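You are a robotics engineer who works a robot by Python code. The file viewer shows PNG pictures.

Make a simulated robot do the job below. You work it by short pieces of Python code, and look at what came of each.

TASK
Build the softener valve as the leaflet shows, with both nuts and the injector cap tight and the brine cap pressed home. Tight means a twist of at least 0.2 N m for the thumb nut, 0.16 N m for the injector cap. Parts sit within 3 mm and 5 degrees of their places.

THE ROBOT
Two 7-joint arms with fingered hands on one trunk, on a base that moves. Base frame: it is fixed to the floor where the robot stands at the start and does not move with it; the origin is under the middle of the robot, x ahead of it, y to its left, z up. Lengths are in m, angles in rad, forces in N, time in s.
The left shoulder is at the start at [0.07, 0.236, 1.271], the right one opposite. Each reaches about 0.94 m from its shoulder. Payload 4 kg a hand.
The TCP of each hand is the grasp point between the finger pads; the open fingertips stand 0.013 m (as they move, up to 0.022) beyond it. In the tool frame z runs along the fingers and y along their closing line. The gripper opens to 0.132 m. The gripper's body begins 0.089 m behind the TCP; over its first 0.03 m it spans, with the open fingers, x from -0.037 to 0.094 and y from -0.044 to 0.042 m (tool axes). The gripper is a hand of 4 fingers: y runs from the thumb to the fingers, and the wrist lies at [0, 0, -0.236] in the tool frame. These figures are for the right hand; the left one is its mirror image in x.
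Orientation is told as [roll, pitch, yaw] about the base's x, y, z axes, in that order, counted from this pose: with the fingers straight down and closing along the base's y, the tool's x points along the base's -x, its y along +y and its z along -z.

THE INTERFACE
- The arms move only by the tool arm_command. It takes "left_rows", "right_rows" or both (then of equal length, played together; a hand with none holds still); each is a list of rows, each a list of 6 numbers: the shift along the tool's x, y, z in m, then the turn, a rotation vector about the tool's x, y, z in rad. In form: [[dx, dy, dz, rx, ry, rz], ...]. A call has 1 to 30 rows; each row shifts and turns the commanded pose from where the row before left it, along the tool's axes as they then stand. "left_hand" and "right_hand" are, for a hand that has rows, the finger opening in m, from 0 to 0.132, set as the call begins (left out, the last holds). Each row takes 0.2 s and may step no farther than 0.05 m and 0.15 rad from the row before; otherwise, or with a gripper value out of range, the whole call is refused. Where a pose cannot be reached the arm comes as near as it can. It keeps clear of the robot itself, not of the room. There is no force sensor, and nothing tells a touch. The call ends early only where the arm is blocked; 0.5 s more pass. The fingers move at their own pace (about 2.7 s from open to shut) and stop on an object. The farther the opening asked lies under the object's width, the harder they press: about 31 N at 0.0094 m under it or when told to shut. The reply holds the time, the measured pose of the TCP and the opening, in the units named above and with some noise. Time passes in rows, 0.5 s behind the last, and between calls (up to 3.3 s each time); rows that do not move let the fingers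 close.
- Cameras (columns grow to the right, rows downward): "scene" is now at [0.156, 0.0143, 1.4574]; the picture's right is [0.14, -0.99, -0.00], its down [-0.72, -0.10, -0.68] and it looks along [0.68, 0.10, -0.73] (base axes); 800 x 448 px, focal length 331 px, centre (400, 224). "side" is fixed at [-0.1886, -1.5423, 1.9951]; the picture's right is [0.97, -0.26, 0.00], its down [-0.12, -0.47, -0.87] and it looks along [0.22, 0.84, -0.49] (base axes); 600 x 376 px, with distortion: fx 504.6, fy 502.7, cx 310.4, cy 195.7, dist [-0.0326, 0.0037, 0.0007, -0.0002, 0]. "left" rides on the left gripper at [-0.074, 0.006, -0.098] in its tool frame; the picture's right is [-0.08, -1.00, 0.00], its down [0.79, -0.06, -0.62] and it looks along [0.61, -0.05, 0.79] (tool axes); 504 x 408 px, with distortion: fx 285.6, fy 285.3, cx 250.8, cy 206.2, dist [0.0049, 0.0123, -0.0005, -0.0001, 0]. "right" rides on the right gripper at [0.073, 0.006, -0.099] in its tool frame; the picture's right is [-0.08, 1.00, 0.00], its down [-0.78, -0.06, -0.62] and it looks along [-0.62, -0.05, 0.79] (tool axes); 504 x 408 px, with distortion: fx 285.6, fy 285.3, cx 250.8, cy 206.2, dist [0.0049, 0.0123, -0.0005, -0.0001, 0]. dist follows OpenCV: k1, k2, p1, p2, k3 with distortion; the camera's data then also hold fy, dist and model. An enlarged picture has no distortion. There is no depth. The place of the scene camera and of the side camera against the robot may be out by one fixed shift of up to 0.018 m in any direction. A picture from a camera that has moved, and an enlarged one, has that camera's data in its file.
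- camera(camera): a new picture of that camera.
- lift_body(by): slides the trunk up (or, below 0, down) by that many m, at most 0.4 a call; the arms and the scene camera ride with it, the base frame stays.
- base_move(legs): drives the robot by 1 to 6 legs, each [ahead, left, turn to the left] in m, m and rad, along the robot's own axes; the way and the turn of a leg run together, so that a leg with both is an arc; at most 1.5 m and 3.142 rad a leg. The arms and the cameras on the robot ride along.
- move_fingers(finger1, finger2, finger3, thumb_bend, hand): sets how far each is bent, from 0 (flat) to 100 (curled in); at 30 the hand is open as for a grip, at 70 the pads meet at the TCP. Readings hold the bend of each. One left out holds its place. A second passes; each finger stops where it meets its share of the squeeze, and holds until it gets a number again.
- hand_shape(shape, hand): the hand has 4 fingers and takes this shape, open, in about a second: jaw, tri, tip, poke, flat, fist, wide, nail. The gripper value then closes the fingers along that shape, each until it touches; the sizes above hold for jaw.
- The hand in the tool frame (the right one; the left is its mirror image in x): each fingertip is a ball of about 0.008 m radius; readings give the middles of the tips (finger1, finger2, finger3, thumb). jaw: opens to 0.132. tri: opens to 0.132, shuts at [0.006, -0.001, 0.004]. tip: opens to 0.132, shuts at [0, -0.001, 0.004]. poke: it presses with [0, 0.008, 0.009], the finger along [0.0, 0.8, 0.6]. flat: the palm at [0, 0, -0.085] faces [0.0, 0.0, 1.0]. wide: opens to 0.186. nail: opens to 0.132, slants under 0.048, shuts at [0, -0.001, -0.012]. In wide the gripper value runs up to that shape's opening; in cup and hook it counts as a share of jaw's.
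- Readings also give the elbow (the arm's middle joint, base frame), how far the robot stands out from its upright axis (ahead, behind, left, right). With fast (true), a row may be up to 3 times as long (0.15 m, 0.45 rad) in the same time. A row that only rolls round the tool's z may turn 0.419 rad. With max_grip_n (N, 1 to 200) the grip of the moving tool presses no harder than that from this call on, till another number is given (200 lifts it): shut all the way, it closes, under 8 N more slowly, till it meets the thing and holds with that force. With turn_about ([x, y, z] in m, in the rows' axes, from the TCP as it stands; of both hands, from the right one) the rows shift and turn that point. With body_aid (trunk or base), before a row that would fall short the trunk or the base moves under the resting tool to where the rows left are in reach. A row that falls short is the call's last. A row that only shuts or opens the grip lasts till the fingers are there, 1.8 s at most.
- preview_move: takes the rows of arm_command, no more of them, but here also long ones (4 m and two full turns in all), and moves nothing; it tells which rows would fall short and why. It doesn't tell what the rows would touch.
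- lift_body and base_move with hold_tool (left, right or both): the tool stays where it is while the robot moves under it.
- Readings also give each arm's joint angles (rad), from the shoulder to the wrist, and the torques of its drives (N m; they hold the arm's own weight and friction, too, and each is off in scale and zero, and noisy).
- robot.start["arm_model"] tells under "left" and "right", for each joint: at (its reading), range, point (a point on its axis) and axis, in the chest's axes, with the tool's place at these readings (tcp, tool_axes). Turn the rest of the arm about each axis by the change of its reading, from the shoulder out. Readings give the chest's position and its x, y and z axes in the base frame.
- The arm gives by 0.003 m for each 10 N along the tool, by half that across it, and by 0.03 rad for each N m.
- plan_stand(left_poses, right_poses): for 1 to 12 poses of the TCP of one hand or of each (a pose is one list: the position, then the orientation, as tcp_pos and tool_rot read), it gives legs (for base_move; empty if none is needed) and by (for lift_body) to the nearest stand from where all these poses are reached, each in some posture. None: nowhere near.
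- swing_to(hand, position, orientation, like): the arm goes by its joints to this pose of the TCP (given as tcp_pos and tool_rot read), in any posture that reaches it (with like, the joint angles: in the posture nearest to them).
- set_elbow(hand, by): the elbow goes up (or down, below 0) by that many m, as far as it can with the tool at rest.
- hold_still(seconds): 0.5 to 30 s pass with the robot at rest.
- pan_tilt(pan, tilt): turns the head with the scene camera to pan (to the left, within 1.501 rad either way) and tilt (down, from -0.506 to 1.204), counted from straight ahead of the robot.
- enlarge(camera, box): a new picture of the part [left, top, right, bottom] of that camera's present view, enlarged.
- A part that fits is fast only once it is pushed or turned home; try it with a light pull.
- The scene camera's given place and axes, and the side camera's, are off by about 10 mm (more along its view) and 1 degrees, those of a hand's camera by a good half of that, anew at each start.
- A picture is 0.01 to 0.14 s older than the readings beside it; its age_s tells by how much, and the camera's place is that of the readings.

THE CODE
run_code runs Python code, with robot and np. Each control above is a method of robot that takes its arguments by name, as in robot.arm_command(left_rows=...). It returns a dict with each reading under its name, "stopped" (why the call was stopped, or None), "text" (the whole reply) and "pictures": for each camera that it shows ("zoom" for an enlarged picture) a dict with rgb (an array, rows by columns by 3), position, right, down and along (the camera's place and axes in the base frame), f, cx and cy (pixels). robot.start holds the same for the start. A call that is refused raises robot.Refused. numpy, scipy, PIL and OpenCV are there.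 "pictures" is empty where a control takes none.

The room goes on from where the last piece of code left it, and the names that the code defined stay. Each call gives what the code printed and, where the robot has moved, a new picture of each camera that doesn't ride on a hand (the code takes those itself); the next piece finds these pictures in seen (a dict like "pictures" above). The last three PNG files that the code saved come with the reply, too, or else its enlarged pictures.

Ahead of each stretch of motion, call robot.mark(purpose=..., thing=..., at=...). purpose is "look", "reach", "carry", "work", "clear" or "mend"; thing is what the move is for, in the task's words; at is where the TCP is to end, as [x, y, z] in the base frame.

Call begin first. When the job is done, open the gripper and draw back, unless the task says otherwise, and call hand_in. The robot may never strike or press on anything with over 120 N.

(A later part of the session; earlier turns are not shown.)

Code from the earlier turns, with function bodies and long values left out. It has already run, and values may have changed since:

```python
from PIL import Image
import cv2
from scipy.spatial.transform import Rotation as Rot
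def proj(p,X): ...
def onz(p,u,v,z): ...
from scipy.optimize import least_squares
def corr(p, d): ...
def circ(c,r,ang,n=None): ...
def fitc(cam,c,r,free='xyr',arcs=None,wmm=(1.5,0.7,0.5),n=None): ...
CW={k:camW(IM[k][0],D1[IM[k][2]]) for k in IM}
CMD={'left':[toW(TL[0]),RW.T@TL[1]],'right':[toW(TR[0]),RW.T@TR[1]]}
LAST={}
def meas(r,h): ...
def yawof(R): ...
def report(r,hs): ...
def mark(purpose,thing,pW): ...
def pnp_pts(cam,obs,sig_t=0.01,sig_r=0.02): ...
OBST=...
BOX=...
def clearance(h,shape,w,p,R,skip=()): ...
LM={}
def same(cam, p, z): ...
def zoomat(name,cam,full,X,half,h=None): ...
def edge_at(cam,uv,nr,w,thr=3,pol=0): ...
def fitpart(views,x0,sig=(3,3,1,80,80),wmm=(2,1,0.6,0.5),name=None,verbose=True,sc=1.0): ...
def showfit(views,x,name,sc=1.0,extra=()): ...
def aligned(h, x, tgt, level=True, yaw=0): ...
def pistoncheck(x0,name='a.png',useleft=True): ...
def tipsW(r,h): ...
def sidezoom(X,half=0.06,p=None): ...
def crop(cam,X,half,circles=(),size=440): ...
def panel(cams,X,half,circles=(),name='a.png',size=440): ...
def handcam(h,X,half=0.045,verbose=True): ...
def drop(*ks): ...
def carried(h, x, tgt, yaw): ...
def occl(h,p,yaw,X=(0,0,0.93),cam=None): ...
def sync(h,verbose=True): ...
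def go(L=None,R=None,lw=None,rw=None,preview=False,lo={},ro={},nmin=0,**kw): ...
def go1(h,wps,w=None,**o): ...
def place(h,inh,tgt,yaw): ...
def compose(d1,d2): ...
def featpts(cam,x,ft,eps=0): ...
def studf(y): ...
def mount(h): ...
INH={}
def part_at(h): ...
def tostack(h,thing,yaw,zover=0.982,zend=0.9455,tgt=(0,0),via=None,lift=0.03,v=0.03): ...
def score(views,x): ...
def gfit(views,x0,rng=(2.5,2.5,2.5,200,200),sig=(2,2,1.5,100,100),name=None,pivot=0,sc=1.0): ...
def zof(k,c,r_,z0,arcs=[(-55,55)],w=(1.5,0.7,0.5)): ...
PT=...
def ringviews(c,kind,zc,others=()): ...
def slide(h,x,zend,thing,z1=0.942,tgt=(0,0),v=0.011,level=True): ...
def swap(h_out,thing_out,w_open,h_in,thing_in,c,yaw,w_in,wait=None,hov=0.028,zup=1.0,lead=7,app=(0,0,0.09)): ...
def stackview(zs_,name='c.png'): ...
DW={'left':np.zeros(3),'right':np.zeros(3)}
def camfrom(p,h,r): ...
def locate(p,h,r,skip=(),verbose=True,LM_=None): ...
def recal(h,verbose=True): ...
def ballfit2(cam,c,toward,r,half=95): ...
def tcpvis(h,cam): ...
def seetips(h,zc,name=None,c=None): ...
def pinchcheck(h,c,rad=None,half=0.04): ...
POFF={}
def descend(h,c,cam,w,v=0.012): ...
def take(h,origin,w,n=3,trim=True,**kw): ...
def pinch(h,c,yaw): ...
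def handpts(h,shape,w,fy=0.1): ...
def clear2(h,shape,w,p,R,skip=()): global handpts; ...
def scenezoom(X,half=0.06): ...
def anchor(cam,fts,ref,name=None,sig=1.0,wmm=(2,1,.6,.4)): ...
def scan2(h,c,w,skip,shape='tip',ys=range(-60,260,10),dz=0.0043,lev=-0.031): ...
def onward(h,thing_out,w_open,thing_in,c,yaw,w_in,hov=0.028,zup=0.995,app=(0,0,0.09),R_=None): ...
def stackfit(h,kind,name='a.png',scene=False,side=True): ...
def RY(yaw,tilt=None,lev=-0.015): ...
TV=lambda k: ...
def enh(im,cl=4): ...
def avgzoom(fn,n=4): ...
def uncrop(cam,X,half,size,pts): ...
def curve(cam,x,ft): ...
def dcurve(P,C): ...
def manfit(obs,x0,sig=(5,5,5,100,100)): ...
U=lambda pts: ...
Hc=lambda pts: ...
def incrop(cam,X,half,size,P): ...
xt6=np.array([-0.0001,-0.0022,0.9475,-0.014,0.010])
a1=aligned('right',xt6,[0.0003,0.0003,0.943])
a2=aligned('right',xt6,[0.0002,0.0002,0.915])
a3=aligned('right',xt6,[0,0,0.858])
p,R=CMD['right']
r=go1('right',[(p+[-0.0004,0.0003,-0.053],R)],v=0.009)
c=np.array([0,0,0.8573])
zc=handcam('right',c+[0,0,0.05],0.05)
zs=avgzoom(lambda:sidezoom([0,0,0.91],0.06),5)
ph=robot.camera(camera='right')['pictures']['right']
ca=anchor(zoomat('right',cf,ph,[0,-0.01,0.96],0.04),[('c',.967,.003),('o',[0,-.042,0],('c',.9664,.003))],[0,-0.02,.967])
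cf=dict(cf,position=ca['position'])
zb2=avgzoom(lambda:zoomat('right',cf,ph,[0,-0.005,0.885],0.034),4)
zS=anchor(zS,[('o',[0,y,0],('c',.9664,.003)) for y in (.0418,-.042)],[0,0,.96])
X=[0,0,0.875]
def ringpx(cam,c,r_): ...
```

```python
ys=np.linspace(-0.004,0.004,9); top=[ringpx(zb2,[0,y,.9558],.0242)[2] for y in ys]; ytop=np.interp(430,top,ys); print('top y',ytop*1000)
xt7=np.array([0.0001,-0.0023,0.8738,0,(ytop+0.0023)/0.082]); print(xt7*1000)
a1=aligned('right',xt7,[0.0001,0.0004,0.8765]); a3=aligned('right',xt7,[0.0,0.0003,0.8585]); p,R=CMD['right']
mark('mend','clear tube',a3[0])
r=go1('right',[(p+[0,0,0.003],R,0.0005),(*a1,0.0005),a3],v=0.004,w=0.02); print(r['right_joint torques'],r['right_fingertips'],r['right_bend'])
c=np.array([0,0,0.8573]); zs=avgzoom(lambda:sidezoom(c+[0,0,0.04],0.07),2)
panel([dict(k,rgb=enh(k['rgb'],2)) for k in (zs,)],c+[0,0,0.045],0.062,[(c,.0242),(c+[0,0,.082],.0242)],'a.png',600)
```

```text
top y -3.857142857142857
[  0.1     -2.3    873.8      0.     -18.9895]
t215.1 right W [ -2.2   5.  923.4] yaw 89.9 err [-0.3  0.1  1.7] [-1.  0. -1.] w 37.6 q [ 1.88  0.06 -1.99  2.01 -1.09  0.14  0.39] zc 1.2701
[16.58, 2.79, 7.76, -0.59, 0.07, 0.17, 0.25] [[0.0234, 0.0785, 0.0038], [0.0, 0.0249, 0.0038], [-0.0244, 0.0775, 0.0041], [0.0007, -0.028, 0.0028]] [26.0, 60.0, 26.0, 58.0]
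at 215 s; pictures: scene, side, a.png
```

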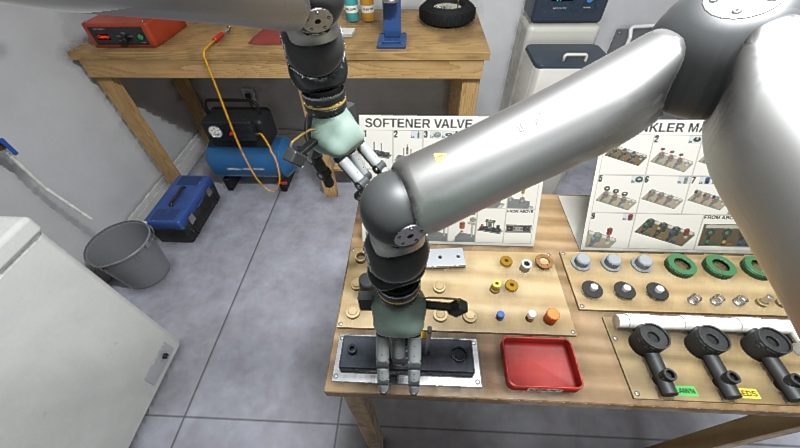

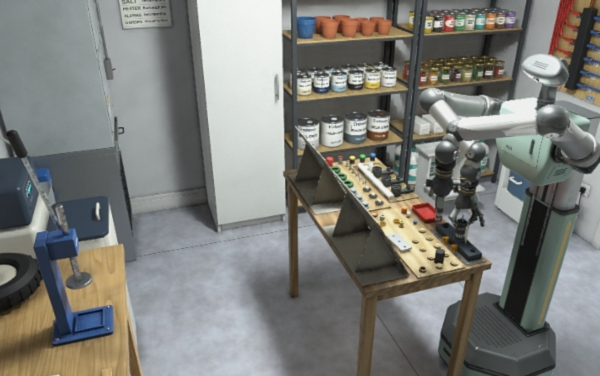

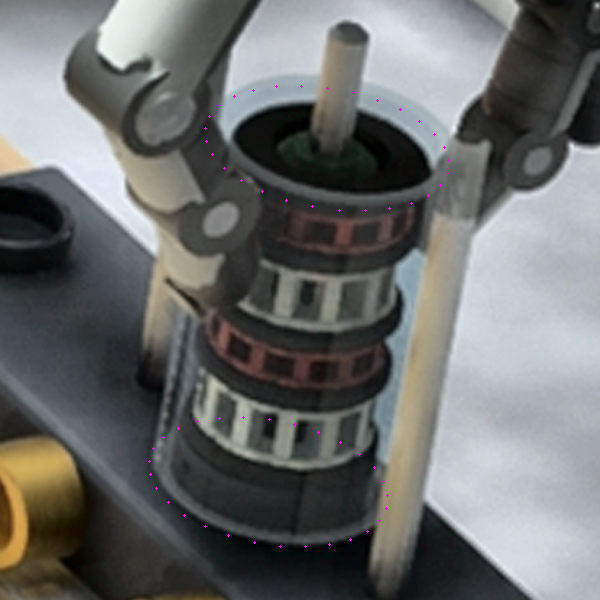

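```python
p,R=CMD['right']; mark('clear','clear tube',p+[0,0,0.08])
r=robot.hand_shape(shape='jaw',hand='right'); LAST.update(r)
ang=np.degrees(np.arctan2(PT['h3'][0]-PT['h1'][0],PT['h1'][1]-PT['h3'][1])); cp=np.r_[PT['h2'][:2],0.842]; print(ang)
print(clearance('right','jaw',0.062,cp+[0,0,.0043],RY(90+ang),['plate']))
hv=pinch('right',cp+[0,0,0.03],90+ang); hv=(hv[0],RY(90+ang,lev=-0.022))
mark('reach','top plate',hv[0])
r=go1('right',[(np.r_[p[:2],0.995],R,0.02),(hv[0]+[-0.03,0.005,0.10],hv[1],0.05),hv],0.062,v=0.033)
print(r['right_fingertips'])
zc=handcam('right',cp,0.07)
panel([avgzoom(lambda:sidezoom([0,0,0.9]),2),scenezoom([0,0,0.9])],[0,0,0.905],0.068,[([0,0,.8573],.0242),([0,0,.9393],.0242),([0,0,.967],0.003)],'c.png',520)
# plate outline from the first head picture
def corners(cam,pts,z): return np.array([onz(cam,u/1.8,v/1.8,z) for u,v in pts])
C1=corners(CW['zb3'],[(998,240),(1014,431)],.845); C2=corners(CW['zc3'],[(235,168),(205,1)],.845)
Rp=Rot.from_euler('z',ang,degrees=True).as_matrix(); print(((np.r_[C1,C2]-PT['h2'])@Rp*1000).round(1))
```

```text
4.857629558436229
(np.float64(0.005348079145556664), 'leaflet')
t219.4 right W [226.2 -76.2 877.3] yaw 95.0 err [-0.5 -0.9  1. ] [1. 1. 2.] w 62.2 q [ 1.77  0.12 -2.22  1.3  -1.01  0.37 -0.4 ] zc 1.2717
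[[0.0236, 0.0392, 0.0048], [0.0, 0.0388, 0.006], [-0.0227, 0.0389, 0.0049], [0.0002, -0.0412, 0.0044]]
locate right d [ 0.3  0.1 -0.5 -3.7 -3.   6.6] n 4 res 1.11 []
[[ 24.7  55.7   0. ]
 [-24.7  55.9   0. ]
 [-25.4 -55.6   0. ]
 [ 23.4 -56.8   0. ]]
at 219 s; pictures: scene, side, c.png
```

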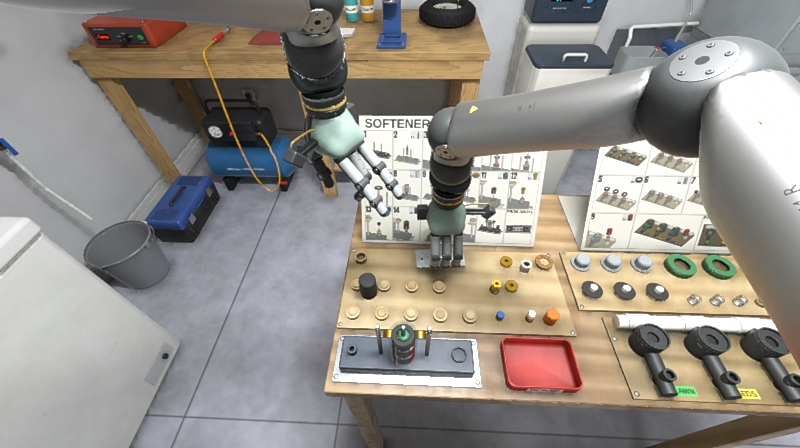

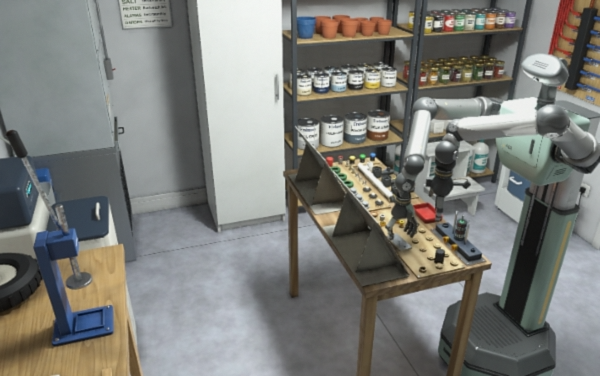

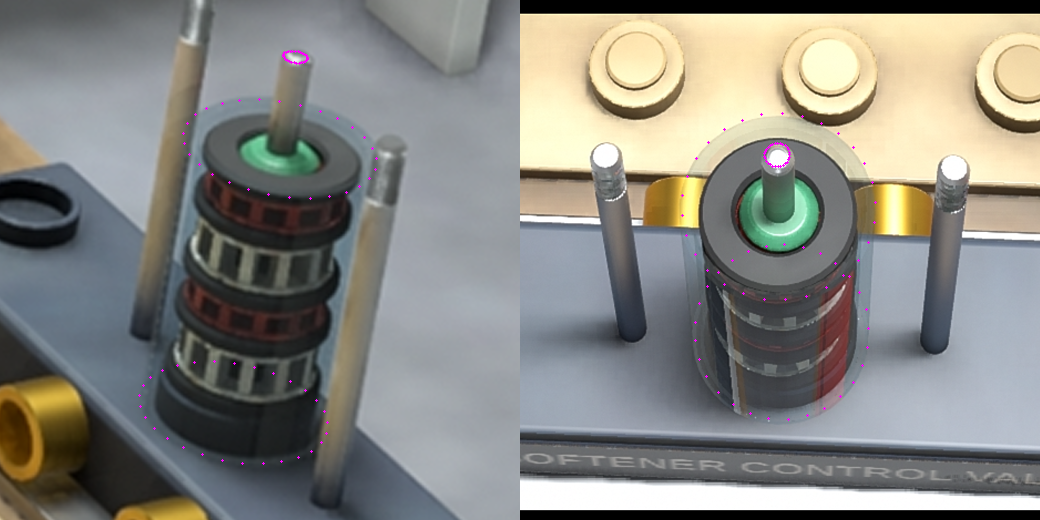

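```python
TIPC=np.array([0,-0.001,0.0045])
mark('reach','top plate',cp+[0,0,0.0045])
r=descend('right',cp,zc,0.058)
zc=pinchcheck('right',cp,half=0.06); T=meas(r,'right'); tp=[T[0]+DW['right']+T[1]@np.array(t) for t in r['right_fingertips']]
panel([zc,sidezoom(cp)],cp,0.055,[(t,0.008,'b') for t in tp]+[(PT[k],.0049) for k in ('h1','h2','h3')],'b.png',size=480)
```

```text
tips read [228.2 -75.7 873.1] seen [228.3 -75.6 873.9] aim [229.1 -75.4 842. ]
t221.0 right W [227.5 -76.1 845. ] yaw 95.0 err [ 0.  -1.   0.3] [1. 1. 2.] w 57.9 q [ 1.7   0.1  -2.24  1.24 -0.98  0.34 -0.42] zc 1.2717
locate right d [ 0.3  1.2  0.4 -1.7 -1.3  2.8] n 3 res 1.0 []
pinch off (tool axes) seen [-1.2 -0.4  0.6] read [ 0.2 -0.5  1.2]
at 221 s; pictures: scene, side, b.png
```

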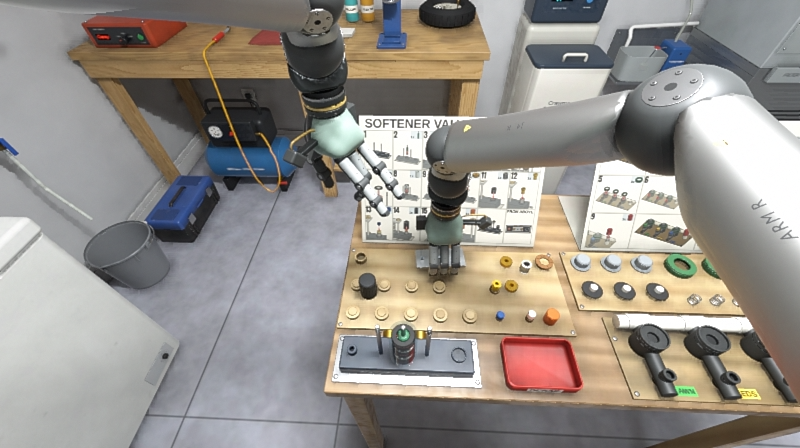

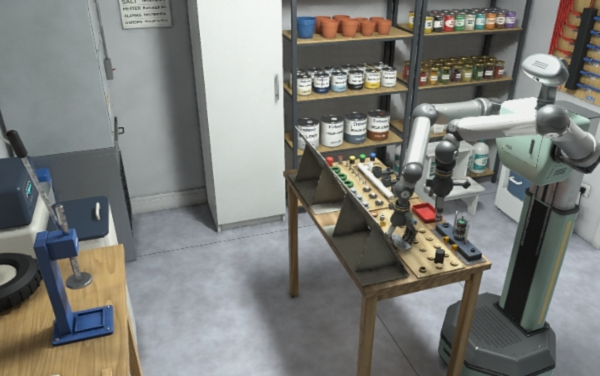

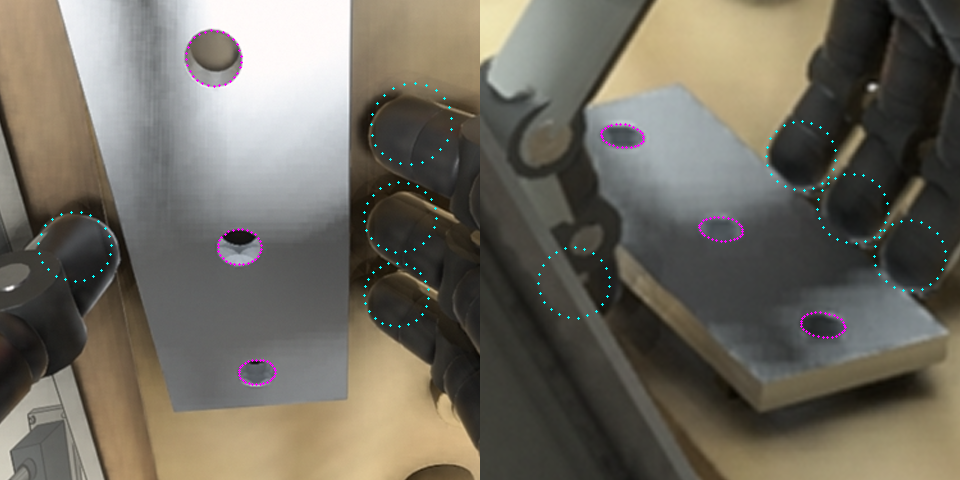

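```python
POFF['right']*=0.6
r=take('right',np.r_[PT['h2'][:2],0.839],0.043,n=6,max_grip_n=22); print(r['right_bend'],r['right_fingertips'])
drop('h1','h2','h3'); BOX.pop('plate'); h='right'; o=part_at(h); y0=yawof(CMD[h][1])
RP=lambda y:RY(y,lev=-0.022)
pl=lambda t,y:(np.array(t,float)-RP(y)@INH[h],RP(y))
wps=[(*pl(o+[0,0,0.03],y0),0.012),(*pl([0.18,-0.06,0.99],y0),0.05),(*pl([0,0,0.992],y0-ang),0.01),pl([0,0,0.974],y0-ang)]
mark('carry','top plate',wps[-1][0]); r=go1(h,wps,v=0.028); print(r['right_bend'],r['right_fingertips'])
def plate_curves(q):
    R=Rot.from_rotvec(q[3:]).as_matrix(); a=np.linspace(0,2*np.pi,40,endpoint=False); t=np.linspace(-1,1,24); C={}
    for k,y in (('hL',.0419),('hM',0),('hR',-.0419)):
        C[k]=np.c_[.0049*np.cos(a),y+.0049*np.sin(a),0*a+.006]
    for s,nm in ((1,'far'),(-1,'near')):
        C[nm]=np.c_[0*t+s*.0248,t*.054,0*t+.006]; C[nm+'b']=C[nm]-[0,0,.006]
    for s,nm in ((1,'L'),(-1,'R')):
        C[nm]=np.c_[t*.023,0*t+s*.0558,0*t+.006]; C[nm+'b']=C[nm]-[0,0,.006]
    return {k:v@R.T+q[:3] for k,v in C.items()}
def fit6(views,q0,curves,wmm=(3,2,1,.6,.4),sig=(3,3,2,50,50,30),name=None,sc=1.1):
    q=np.array(q0,float); q0=q.copy()
    for wm in wmm:
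        C=curves(q); data=[]
        for cam,ks in views:
            pm=cam['f']/np.dot(q[:3]-cam['position'],cam['along'])/1000
            for k in ks:
                uv=proj(cam,C[k]); t=np.gradient(uv,axis=0); t/=np.linalg.norm(t,axis=1)[:,None]; nr=np.c_[t[:,1],-t[:,0]]
                E=[edge_at(cam,a,b,max(1.5,wm*pm)) for a,b in zip(uv,nr)]; ok=np.array([e is not None for e in E])
                if ok.sum()>2: data.append((cam,k,ok,np.array([e for e in E if e is not None]),nr[ok],pm))
        def rs(q):
            C=curves(q); return [((proj(c,C[k])[ok]-E)*nr).sum(1)/pm for c,k,ok,E,nr,pm in data]
        def f(q):
            e=np.concatenate(rs(q))/max(.15,wm/4); return np.r_[0.5*np.sign(e)*np.sqrt(np.log1p(e*e)),(q-q0)/np.array(sig)*1000]
        q=least_squares(f,q,x_scale=1e-3).x
    print('fit6',(q*1000).round(2),[(d[1],round(float(np.median(e)),2),round(float(np.median(abs(e))),2),len(e)) for d,e in zip(data,rs(q))])
    if name:
        ims=[]; C=curves(q)
        for cam,ks in views:
            s=sc*460/cam['rgb'].shape[0]; im=cv2.resize(cam['rgb'],None,fx=s,fy=s,interpolation=cv2.INTER_CUBIC)
            for k in ks:
                for u,v in proj(cam,C[k])[::2]*s: cv2.circle(im,(int(u),int(v)),1,(255,0,255),-1)
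            w=im.shape[1]; kk=int(600*sc)
            ims.append(im[:int(460*sc)-1,max(0,(w-kk)//2):max(0,(w-kk)//2)+kk])
        Image.fromarray(np.concatenate(ims,1)).save(name)
    return q
c=part_at(h); zc=handcam(h,c+[0,-0.008,0.006],0.066); zs=sidezoom(c,0.05)
q=fit6([(zc,['hL','hM','hR','far','near','L']),(zs,['hL','hM','hR','L','Lb','farb','far'])],[*c,0,0,0],plate_curves,name='a.png')
```

```text
t223.2 right W [227.5 -76.1 845. ] yaw 95.0 err [ 0.  -1.   0.3] [1. 1. 2.] w 45.6 q [ 1.7   0.1  -2.24  1.24 -0.98  0.35 -0.42] zc 1.2717
  tips [[0.0, 31.3, 5.0], [0.5, -32.0, 3.8]]
[56.0, 56.0, 56.0, 56.0] [[0.0235, 0.0311, 0.0051], [0.0, 0.0313, 0.005], [-0.0224, 0.0303, 0.0056], [0.0005, -0.032, 0.0038]]
t226.8 right W [ -2.1   2.2 980.9] yaw 90.0 err [-0.5  1.6  1.2] [-1.  3.  1.] w 45.5 q [ 1.93  0.13 -1.84  2.06 -1.2   0.23  0.39] zc 1.2714
[56.0, 56.0, 56.0, 56.0] [[0.0235, 0.0311, 0.0051], [0.0, 0.0313, 0.005], [-0.0224, 0.0303, 0.0056], [0.0005, -0.032, 0.0038]]
locate right d [ 0.3 -2.4 -1.6 -1.8 -1.  -0.8] n 5 res 1.21 ['g3p']
fit6 [ -0.67  -0.18 973.21   5.73   1.82   8.1 ] [('hL', -0.04, 0.05, 38), ('hM', -0.03, 0.11, 39), ('hR', 0.03, 0.21, 37), ('far', 0.19, 0.19, 22), ('near', -0.17, 0.18, 24), ('L', -0.05, 0.05, 24), ('hL', 0.03, 0.46, 37), ('hM', -0.16, 0.16, 38), ('hR', 0.24, 0.36, 22), ('L', -0.06, 0.09, 24), ('farb', 0.8, 0.82, 17), ('far', -0.06, 0.36, 20)]
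at 227 s; pictures: scene, side, a.png
```

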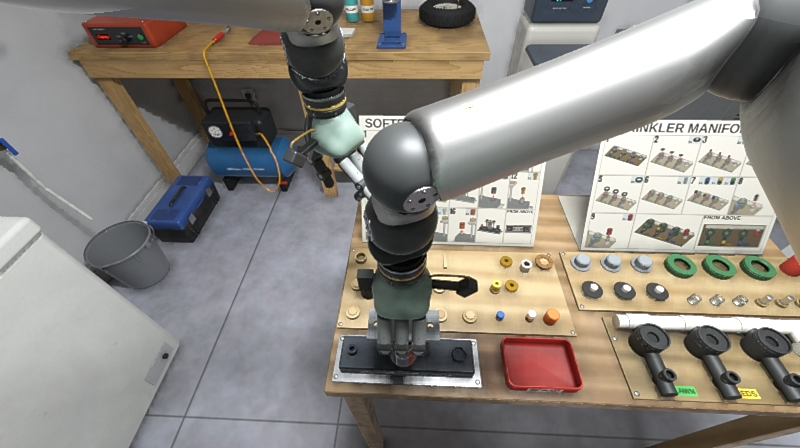

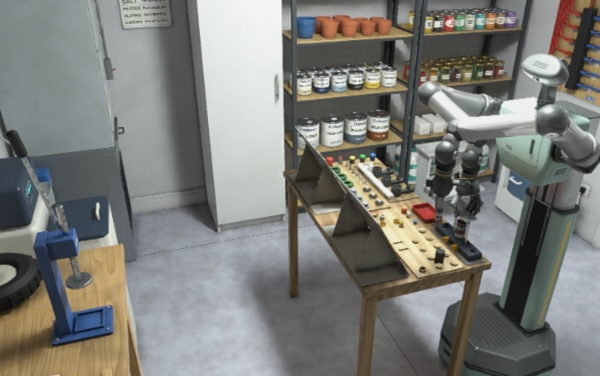

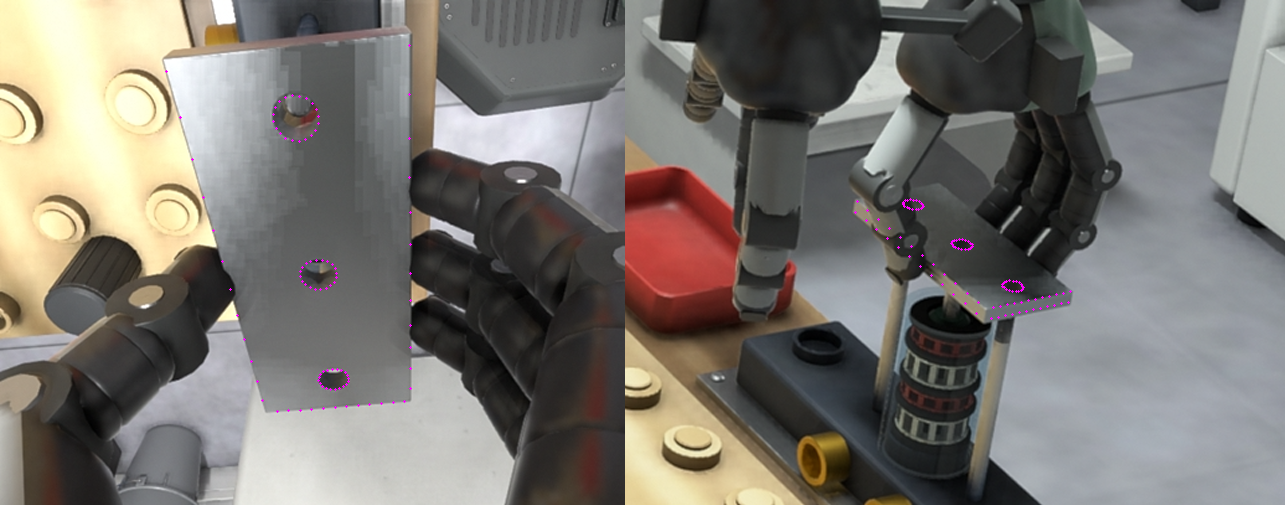

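```python
def refit_lm(key,c,r_,arcs=None,k='zd3'):
    v,e,E=fitc(CW[k],np.array(c),r_,arcs=arcs,wmm=(.8,.5,.4)); print(key,(v*1000).round(2),e and round(e,2),len(E)); return v
vb=refit_lm('boss top',PT['boss'],.0084); vbi=refit_lm('boss hole',PT['boss'],.0048,[(90,270)]); vi=refit_lm('iring',[0.0004,-.0996,.8635],.0133,[(100,260)]); vii=refit_lm('iring in',[0.0004,-.0996,.8635],.0122)
def scene_pose(z,names_):
    obs=[]
    for c,rr in names_:
        v,e,E=fitc(z,c,rr,wmm=(1.5,.7,.5))
        if e is not None and len(E)>50 and e<0.15: obs.append((c,proj(z,v[:3])[0],0.3))
    d,e=pnp_pts(z,obs,0.001,0.0005); print('scene d',(d*1000).round(2),len(obs),np.abs(e).mean().round(2)); return corr(z,d)
SREF=[(vb[:3],vb[3]),(vii[:3],vii[3]),LM['b1'],LM['b3'],LM['b4'],LM['sA'],LM['g1p'],LM['g5p']]
zS=scene_pose(scenezoom([0,0,0.92],0.095),SREF)
q=fit6([(zc,['hL','hM','hR','far','near','L']),(zs,['hL','hM','hR','L','Lb']),(zS,['L','R','hL','hR'])],q,plate_curves,wmm=(1.5,1,.6,.4),name='a.png')
q2=fit6([(zs,['hL','hM','hR','L']),(zS,['L','R','hL','hR'])],q,plate_curves,wmm=(1,.6,.4),sig=(3,3,2,3,3,10))
```

```text
boss top [  0.71  95.09 870.25   8.31] 0.1 72
boss hole [  0.41  94.91 870.25   5.28] 0.01 37
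iring [  0.92 -99.64 863.5   13.27] 0.08 33
iring in [  0.3  -99.84 863.5   12.03] 0.04 72
scene d [-0.29 -0.77  0.09  0.22 -0.1  -0.17] 7 1.23
fit6 [ -0.57  -0.61 973.33  -0.31 -18.     9.17] [('hL', -0.06, 0.23, 39), ('hM', -0.02, 0.13, 38), ('hR', 0.05, 0.21, 40), ('far', 0.11, 0.11, 21), ('near', -0.24, 0.24, 24), ('L', -0.36, 0.36, 23), ('hL', 0.13, 0.48, 35), ('hM', -0.27, 0.27, 40), ('hR', 0.02, 0.12, 21), ('L', -0.07, 0.11, 24), ('Lb', -1.05, 1.05, 5), ('L', 0.24, 0.24, 24), ('R', 0.2, 0.21, 24), ('hL', -0.15, 0.22, 30), ('hR', -0.16, 0.35, 37)]
fit6 [ -0.71  -0.88 973.06  -1.7  -17.5    8.02] [('hL', -0.07, 0.45, 34), ('hM', -0.27, 0.27, 40), ('hR', 0.06, 0.13, 20), ('L', 0.06, 0.1, 23), ('L', -0.06, 0.06, 24), ('R', 0.04, 0.1, 24), ('hL', -0.03, 0.06, 28), ('hR', -0.05, 0.08, 36)]
at 227 s; pictures: a.png
```

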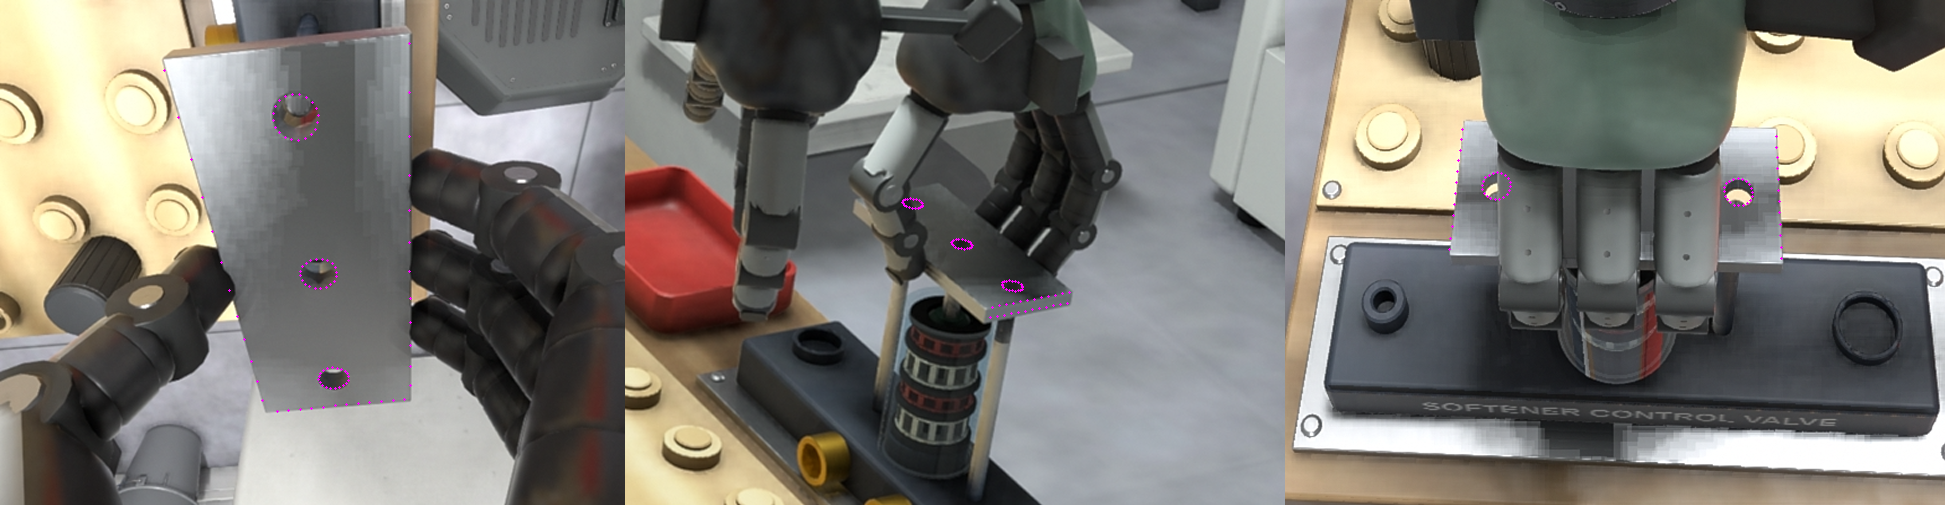

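```python
import inspect
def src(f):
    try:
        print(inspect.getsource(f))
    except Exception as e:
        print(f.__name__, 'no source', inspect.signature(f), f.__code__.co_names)
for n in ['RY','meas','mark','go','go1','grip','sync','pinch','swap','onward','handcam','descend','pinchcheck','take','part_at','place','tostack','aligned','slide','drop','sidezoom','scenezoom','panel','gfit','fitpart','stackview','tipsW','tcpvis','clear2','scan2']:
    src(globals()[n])
print(CMD, q, q2)
print(list(LM.keys()) if isinstance(LM,dict) else LM)
```

```text
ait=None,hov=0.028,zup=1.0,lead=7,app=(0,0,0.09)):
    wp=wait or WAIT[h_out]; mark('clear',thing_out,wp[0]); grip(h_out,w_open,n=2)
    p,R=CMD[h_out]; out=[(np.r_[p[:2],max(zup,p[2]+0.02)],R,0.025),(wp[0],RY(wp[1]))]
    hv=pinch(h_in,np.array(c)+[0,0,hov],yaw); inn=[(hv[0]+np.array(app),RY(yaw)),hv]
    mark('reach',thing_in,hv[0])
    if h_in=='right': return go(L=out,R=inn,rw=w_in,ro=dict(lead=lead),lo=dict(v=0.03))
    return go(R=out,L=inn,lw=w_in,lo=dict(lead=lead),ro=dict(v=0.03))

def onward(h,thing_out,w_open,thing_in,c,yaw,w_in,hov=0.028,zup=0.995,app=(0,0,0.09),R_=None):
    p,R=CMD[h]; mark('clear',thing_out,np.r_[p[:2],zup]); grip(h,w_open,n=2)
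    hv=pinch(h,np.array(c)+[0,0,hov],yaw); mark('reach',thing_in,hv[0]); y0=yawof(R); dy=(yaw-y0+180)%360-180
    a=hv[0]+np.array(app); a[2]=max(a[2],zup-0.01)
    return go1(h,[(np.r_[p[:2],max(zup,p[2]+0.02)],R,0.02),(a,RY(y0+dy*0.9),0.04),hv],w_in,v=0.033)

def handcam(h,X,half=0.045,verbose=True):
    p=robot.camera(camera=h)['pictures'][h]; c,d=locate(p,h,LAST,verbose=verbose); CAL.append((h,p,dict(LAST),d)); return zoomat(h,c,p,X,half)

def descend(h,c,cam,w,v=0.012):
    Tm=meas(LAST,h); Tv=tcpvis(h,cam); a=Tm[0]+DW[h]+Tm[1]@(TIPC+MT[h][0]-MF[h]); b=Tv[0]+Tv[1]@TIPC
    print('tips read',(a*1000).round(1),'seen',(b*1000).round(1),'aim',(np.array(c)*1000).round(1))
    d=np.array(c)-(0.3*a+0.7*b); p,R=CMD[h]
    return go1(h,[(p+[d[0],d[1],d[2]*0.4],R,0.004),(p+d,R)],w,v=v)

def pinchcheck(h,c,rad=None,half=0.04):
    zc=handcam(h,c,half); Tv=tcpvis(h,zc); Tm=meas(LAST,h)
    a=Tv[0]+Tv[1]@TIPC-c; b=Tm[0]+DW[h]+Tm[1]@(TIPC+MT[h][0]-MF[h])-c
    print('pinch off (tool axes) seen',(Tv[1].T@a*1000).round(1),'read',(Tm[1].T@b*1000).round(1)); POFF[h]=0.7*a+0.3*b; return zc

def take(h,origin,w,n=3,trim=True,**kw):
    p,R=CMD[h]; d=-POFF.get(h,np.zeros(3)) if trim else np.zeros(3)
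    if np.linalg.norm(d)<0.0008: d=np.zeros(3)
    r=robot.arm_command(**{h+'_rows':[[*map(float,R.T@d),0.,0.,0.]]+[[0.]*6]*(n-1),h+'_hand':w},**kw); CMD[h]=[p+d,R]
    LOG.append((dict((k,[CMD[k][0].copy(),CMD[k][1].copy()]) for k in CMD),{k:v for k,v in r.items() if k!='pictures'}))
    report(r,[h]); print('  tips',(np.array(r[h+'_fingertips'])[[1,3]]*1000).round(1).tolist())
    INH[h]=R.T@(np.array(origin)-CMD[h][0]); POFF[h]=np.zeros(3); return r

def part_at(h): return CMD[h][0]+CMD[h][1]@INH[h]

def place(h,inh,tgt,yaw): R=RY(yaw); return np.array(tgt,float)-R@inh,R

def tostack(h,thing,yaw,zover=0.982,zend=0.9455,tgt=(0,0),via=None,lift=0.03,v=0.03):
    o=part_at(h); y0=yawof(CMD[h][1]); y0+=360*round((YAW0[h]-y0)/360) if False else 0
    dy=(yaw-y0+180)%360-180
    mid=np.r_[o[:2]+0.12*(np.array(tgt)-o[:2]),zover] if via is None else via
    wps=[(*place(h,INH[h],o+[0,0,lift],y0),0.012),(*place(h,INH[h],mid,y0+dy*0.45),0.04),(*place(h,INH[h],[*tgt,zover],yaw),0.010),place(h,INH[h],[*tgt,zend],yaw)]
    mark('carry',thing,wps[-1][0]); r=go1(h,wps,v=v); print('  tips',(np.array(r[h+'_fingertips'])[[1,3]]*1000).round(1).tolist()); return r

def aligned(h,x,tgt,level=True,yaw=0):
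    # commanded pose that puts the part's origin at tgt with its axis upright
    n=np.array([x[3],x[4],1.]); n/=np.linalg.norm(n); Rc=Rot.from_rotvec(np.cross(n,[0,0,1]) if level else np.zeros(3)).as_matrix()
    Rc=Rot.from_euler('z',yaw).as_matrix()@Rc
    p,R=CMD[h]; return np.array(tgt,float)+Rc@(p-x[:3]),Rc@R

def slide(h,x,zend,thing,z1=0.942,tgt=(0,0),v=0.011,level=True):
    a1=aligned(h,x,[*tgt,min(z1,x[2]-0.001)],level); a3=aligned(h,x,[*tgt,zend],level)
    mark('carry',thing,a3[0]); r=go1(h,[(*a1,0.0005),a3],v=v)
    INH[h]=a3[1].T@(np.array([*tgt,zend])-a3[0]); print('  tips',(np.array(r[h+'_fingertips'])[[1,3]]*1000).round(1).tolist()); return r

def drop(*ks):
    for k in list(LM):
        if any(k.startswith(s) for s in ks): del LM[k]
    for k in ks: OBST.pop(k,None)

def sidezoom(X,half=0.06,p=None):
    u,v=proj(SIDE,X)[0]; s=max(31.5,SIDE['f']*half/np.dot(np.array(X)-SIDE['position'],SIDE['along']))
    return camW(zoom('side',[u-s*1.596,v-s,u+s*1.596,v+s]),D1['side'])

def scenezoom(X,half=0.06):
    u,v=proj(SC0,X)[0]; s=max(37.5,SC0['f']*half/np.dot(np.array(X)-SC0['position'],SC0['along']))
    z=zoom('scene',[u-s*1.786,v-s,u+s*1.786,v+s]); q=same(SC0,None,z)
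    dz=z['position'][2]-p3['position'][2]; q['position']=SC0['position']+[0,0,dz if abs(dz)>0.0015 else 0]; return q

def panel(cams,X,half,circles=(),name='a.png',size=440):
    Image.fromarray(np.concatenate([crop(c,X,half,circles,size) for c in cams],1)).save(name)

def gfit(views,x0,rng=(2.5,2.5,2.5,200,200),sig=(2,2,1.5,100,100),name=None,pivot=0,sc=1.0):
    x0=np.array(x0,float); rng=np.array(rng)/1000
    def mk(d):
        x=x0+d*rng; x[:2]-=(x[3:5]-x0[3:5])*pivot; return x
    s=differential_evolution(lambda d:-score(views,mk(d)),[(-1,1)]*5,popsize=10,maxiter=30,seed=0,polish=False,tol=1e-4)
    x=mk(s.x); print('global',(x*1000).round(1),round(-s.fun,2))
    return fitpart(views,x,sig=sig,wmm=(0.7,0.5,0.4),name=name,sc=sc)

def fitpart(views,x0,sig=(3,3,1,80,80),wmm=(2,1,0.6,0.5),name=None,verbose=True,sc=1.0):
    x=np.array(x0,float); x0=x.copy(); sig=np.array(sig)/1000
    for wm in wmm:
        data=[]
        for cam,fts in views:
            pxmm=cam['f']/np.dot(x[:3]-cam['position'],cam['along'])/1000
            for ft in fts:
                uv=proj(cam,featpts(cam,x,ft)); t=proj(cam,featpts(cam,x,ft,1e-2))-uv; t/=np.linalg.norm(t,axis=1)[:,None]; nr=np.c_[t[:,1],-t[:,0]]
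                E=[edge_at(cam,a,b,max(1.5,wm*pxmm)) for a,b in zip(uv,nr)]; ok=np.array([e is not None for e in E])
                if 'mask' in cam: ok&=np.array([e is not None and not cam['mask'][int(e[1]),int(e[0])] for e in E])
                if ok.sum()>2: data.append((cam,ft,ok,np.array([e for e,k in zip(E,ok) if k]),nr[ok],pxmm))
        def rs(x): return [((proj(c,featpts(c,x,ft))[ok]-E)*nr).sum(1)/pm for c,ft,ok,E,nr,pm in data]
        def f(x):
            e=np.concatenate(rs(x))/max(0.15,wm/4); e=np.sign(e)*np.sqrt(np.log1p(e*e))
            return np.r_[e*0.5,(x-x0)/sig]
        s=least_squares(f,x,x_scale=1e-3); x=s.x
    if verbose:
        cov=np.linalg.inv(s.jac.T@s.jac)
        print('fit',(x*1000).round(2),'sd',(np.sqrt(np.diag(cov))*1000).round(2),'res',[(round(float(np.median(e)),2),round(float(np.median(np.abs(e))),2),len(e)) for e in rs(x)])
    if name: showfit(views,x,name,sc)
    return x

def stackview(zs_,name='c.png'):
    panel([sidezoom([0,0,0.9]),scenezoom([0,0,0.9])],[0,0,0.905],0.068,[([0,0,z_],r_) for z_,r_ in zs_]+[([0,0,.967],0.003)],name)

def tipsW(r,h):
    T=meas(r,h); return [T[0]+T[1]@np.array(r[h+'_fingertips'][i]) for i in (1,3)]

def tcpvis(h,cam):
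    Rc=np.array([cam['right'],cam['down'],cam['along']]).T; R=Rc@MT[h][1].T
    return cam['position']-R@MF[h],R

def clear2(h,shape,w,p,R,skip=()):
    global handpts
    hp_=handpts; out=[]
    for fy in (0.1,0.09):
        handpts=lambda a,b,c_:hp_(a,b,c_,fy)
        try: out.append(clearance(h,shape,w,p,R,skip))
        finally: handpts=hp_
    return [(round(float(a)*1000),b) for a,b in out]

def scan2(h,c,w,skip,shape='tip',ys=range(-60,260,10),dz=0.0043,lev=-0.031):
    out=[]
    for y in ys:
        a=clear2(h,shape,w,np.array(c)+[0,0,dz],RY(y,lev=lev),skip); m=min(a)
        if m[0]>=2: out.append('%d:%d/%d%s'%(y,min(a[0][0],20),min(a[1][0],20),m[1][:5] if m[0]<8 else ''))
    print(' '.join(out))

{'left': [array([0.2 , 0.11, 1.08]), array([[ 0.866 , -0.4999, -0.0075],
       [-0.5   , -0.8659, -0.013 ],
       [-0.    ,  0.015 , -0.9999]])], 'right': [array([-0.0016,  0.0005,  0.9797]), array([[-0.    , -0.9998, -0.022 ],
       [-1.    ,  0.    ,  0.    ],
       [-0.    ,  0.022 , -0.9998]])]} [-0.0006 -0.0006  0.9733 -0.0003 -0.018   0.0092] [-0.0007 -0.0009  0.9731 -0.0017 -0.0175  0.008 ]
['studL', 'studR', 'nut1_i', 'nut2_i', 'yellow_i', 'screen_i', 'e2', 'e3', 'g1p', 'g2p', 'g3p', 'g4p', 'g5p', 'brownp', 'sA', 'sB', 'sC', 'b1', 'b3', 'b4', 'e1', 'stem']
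at 227 s; pictures: none, as the robot has not moved
```

```python
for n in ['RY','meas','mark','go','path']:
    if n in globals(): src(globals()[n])
print({k:np.round(v,4).tolist() for k,v in OBST.items()})
zc=handcam('right',[0,0,0.975],0.07)
zs=sidezoom([0,0,0.95],0.08); zz=scenezoom([0,0,0.95],0.08)
panel([zc,zs,zz],[0,0,0.96],0.075,[],'a.png',520)
```

```text
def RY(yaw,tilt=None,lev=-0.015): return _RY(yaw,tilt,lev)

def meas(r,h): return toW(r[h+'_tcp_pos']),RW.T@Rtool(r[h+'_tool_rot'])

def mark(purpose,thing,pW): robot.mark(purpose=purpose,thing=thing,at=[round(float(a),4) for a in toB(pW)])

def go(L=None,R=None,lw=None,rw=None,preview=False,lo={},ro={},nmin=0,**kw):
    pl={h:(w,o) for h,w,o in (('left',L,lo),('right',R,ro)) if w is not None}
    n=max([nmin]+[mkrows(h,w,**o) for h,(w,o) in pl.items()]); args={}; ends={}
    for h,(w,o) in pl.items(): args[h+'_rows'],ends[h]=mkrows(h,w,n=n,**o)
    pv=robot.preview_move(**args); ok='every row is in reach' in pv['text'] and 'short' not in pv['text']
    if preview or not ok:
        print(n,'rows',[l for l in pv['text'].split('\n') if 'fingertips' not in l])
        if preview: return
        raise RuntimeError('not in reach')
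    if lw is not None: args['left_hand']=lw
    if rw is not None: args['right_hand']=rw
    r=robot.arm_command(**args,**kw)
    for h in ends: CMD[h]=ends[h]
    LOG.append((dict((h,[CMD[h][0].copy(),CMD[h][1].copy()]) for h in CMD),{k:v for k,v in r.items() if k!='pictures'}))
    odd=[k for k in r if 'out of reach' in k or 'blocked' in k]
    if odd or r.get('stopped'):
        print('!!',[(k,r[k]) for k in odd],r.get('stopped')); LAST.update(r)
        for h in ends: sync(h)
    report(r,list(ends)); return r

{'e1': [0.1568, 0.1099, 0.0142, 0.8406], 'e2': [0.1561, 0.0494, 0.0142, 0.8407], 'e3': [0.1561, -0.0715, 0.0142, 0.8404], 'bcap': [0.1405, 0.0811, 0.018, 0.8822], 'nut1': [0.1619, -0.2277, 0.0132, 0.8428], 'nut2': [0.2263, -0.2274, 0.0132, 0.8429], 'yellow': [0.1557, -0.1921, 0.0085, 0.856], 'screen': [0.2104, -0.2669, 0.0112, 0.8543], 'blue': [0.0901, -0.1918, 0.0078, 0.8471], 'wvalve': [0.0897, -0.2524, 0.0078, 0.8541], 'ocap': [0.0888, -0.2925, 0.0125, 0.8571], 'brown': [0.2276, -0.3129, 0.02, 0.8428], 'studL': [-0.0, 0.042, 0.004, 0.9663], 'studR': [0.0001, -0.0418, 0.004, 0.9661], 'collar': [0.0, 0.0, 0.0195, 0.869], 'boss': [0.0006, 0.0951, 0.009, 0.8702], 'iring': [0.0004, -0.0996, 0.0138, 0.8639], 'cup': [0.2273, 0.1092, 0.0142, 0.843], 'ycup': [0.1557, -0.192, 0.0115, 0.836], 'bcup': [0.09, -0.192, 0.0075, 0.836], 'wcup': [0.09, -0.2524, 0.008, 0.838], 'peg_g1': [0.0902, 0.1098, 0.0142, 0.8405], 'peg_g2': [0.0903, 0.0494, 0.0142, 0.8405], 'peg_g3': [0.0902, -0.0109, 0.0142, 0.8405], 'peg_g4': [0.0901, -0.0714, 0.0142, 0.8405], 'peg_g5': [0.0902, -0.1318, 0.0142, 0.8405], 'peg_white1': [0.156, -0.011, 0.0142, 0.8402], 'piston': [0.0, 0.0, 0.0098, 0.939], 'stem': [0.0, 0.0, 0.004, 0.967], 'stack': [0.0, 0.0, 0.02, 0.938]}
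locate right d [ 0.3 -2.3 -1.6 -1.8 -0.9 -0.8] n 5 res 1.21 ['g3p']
at 227 s; pictures: a.png
```

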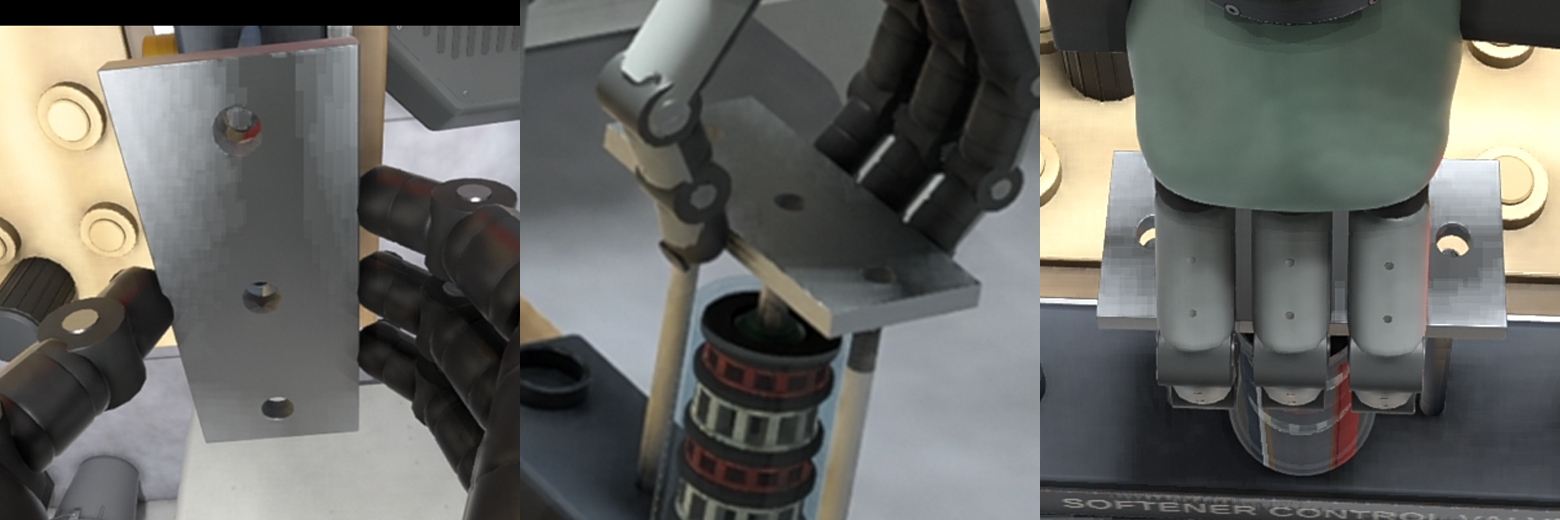

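```python
xq=np.r_[(q[:3]+q2[:3])/2,0,0]
a1=aligned('right',xq,[0,0,0.970],yaw=-0.0085); a2=aligned('right',xq,[0,0,0.958],yaw=-0.0085); a3=aligned('right',xq,[0,0,0.9397],yaw=-0.0085)
mark('carry','plate',a3[0])
r=go1('right',[(*a1,0.0005),a2],v=0.005)
print(r['right_joint torques'], (np.array(r['right_fingertips'])*1000).round(1).tolist())
zc=handcam('right',[0,0,0.965],0.07)
zs=sidezoom([0,0,0.95],0.08); zz=scenezoom([0,0,0.95],0.08)
panel([zc,zs,zz],[0,0,0.955],0.075,[],'a.png',520)
```

```text
t228.1 right W [ -1.1   1.5 965. ] yaw 89.7 err [-0.2  0.2  0.5] [-1.  3.  4.] w 45.5 q [ 1.9   0.13 -1.87  2.04 -1.19  0.2   0.39] zc 1.2714
[16.53, 2.88, 8.36, -0.87, 0.02, 0.03, 0.26] [[23.5, 31.1, 5.1], [0.0, 31.3, 5.0], [-22.4, 30.3, 5.6], [0.5, -32.0, 3.8]]
locate right d [ 0.5 -1.3 -0.9 -1.4 -2.5 -5.8] n 7 res 1.48 ['e2', 'sB', 'stem']
at 228 s; pictures: scene, side, a.png
```

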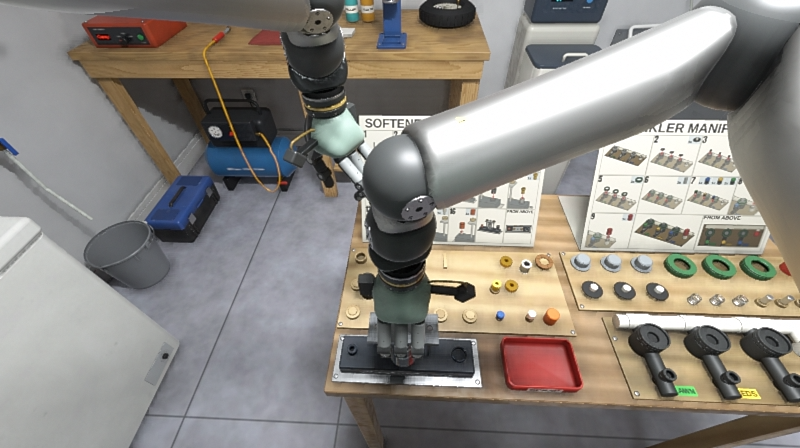

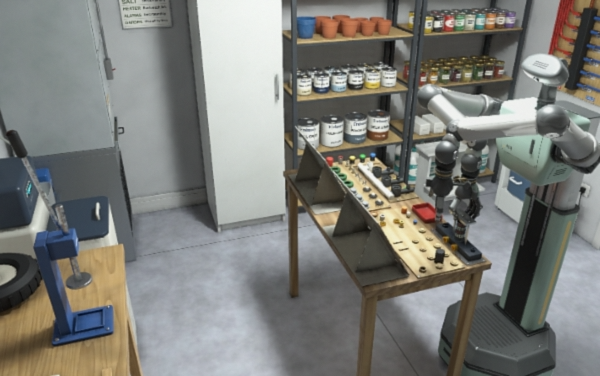

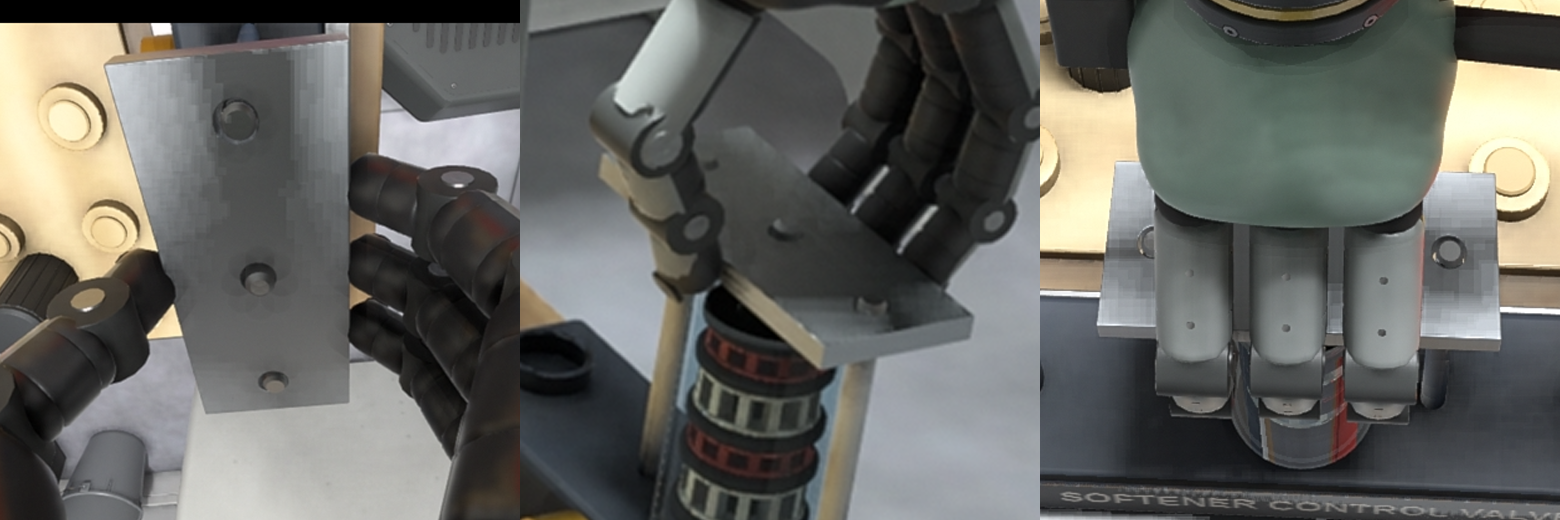

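```python
r=go1('right',[aligned('right',np.r_[0,0,0.958,0,0],[0,0,0.9392])],v=0.007)
print(r['right_joint torques'], (np.array(r['right_fingertips'])*1000).round(1).tolist())
zc=handcam('right',[0,0,0.945],0.07)
zs=sidezoom([0,0,0.93],0.08); zz=scenezoom([0,0,0.93],0.08)
panel([zc,zs,zz],[0,0,0.94],0.075,[([0,y,0.9453],0.0049) for y in (-0.042,0,0.0418)],'a.png',520)
```

```text
t229.4 right W [ -1.9   1.7 950.1] yaw 89.6 err [-1.   0.4  4.4] [-1.  3.  2.] w 45.5 q [ 1.88  0.11 -1.9   2.04 -1.16  0.17  0.38] zc 1.2703
[14.37, 2.77, 6.3, -0.49, 0.26, -0.01, 0.2] [[23.5, 31.1, 5.1], [0.0, 31.3, 5.0], [-22.4, 30.3, 5.6], [-0.1, -31.9, 3.0]]
locate right d [  0.7  -1.   -2.    4.1  -2.  -11.3] n 7 res 1.66 ['e2', 'sB']
at 229 s; pictures: scene, side, a.png
```

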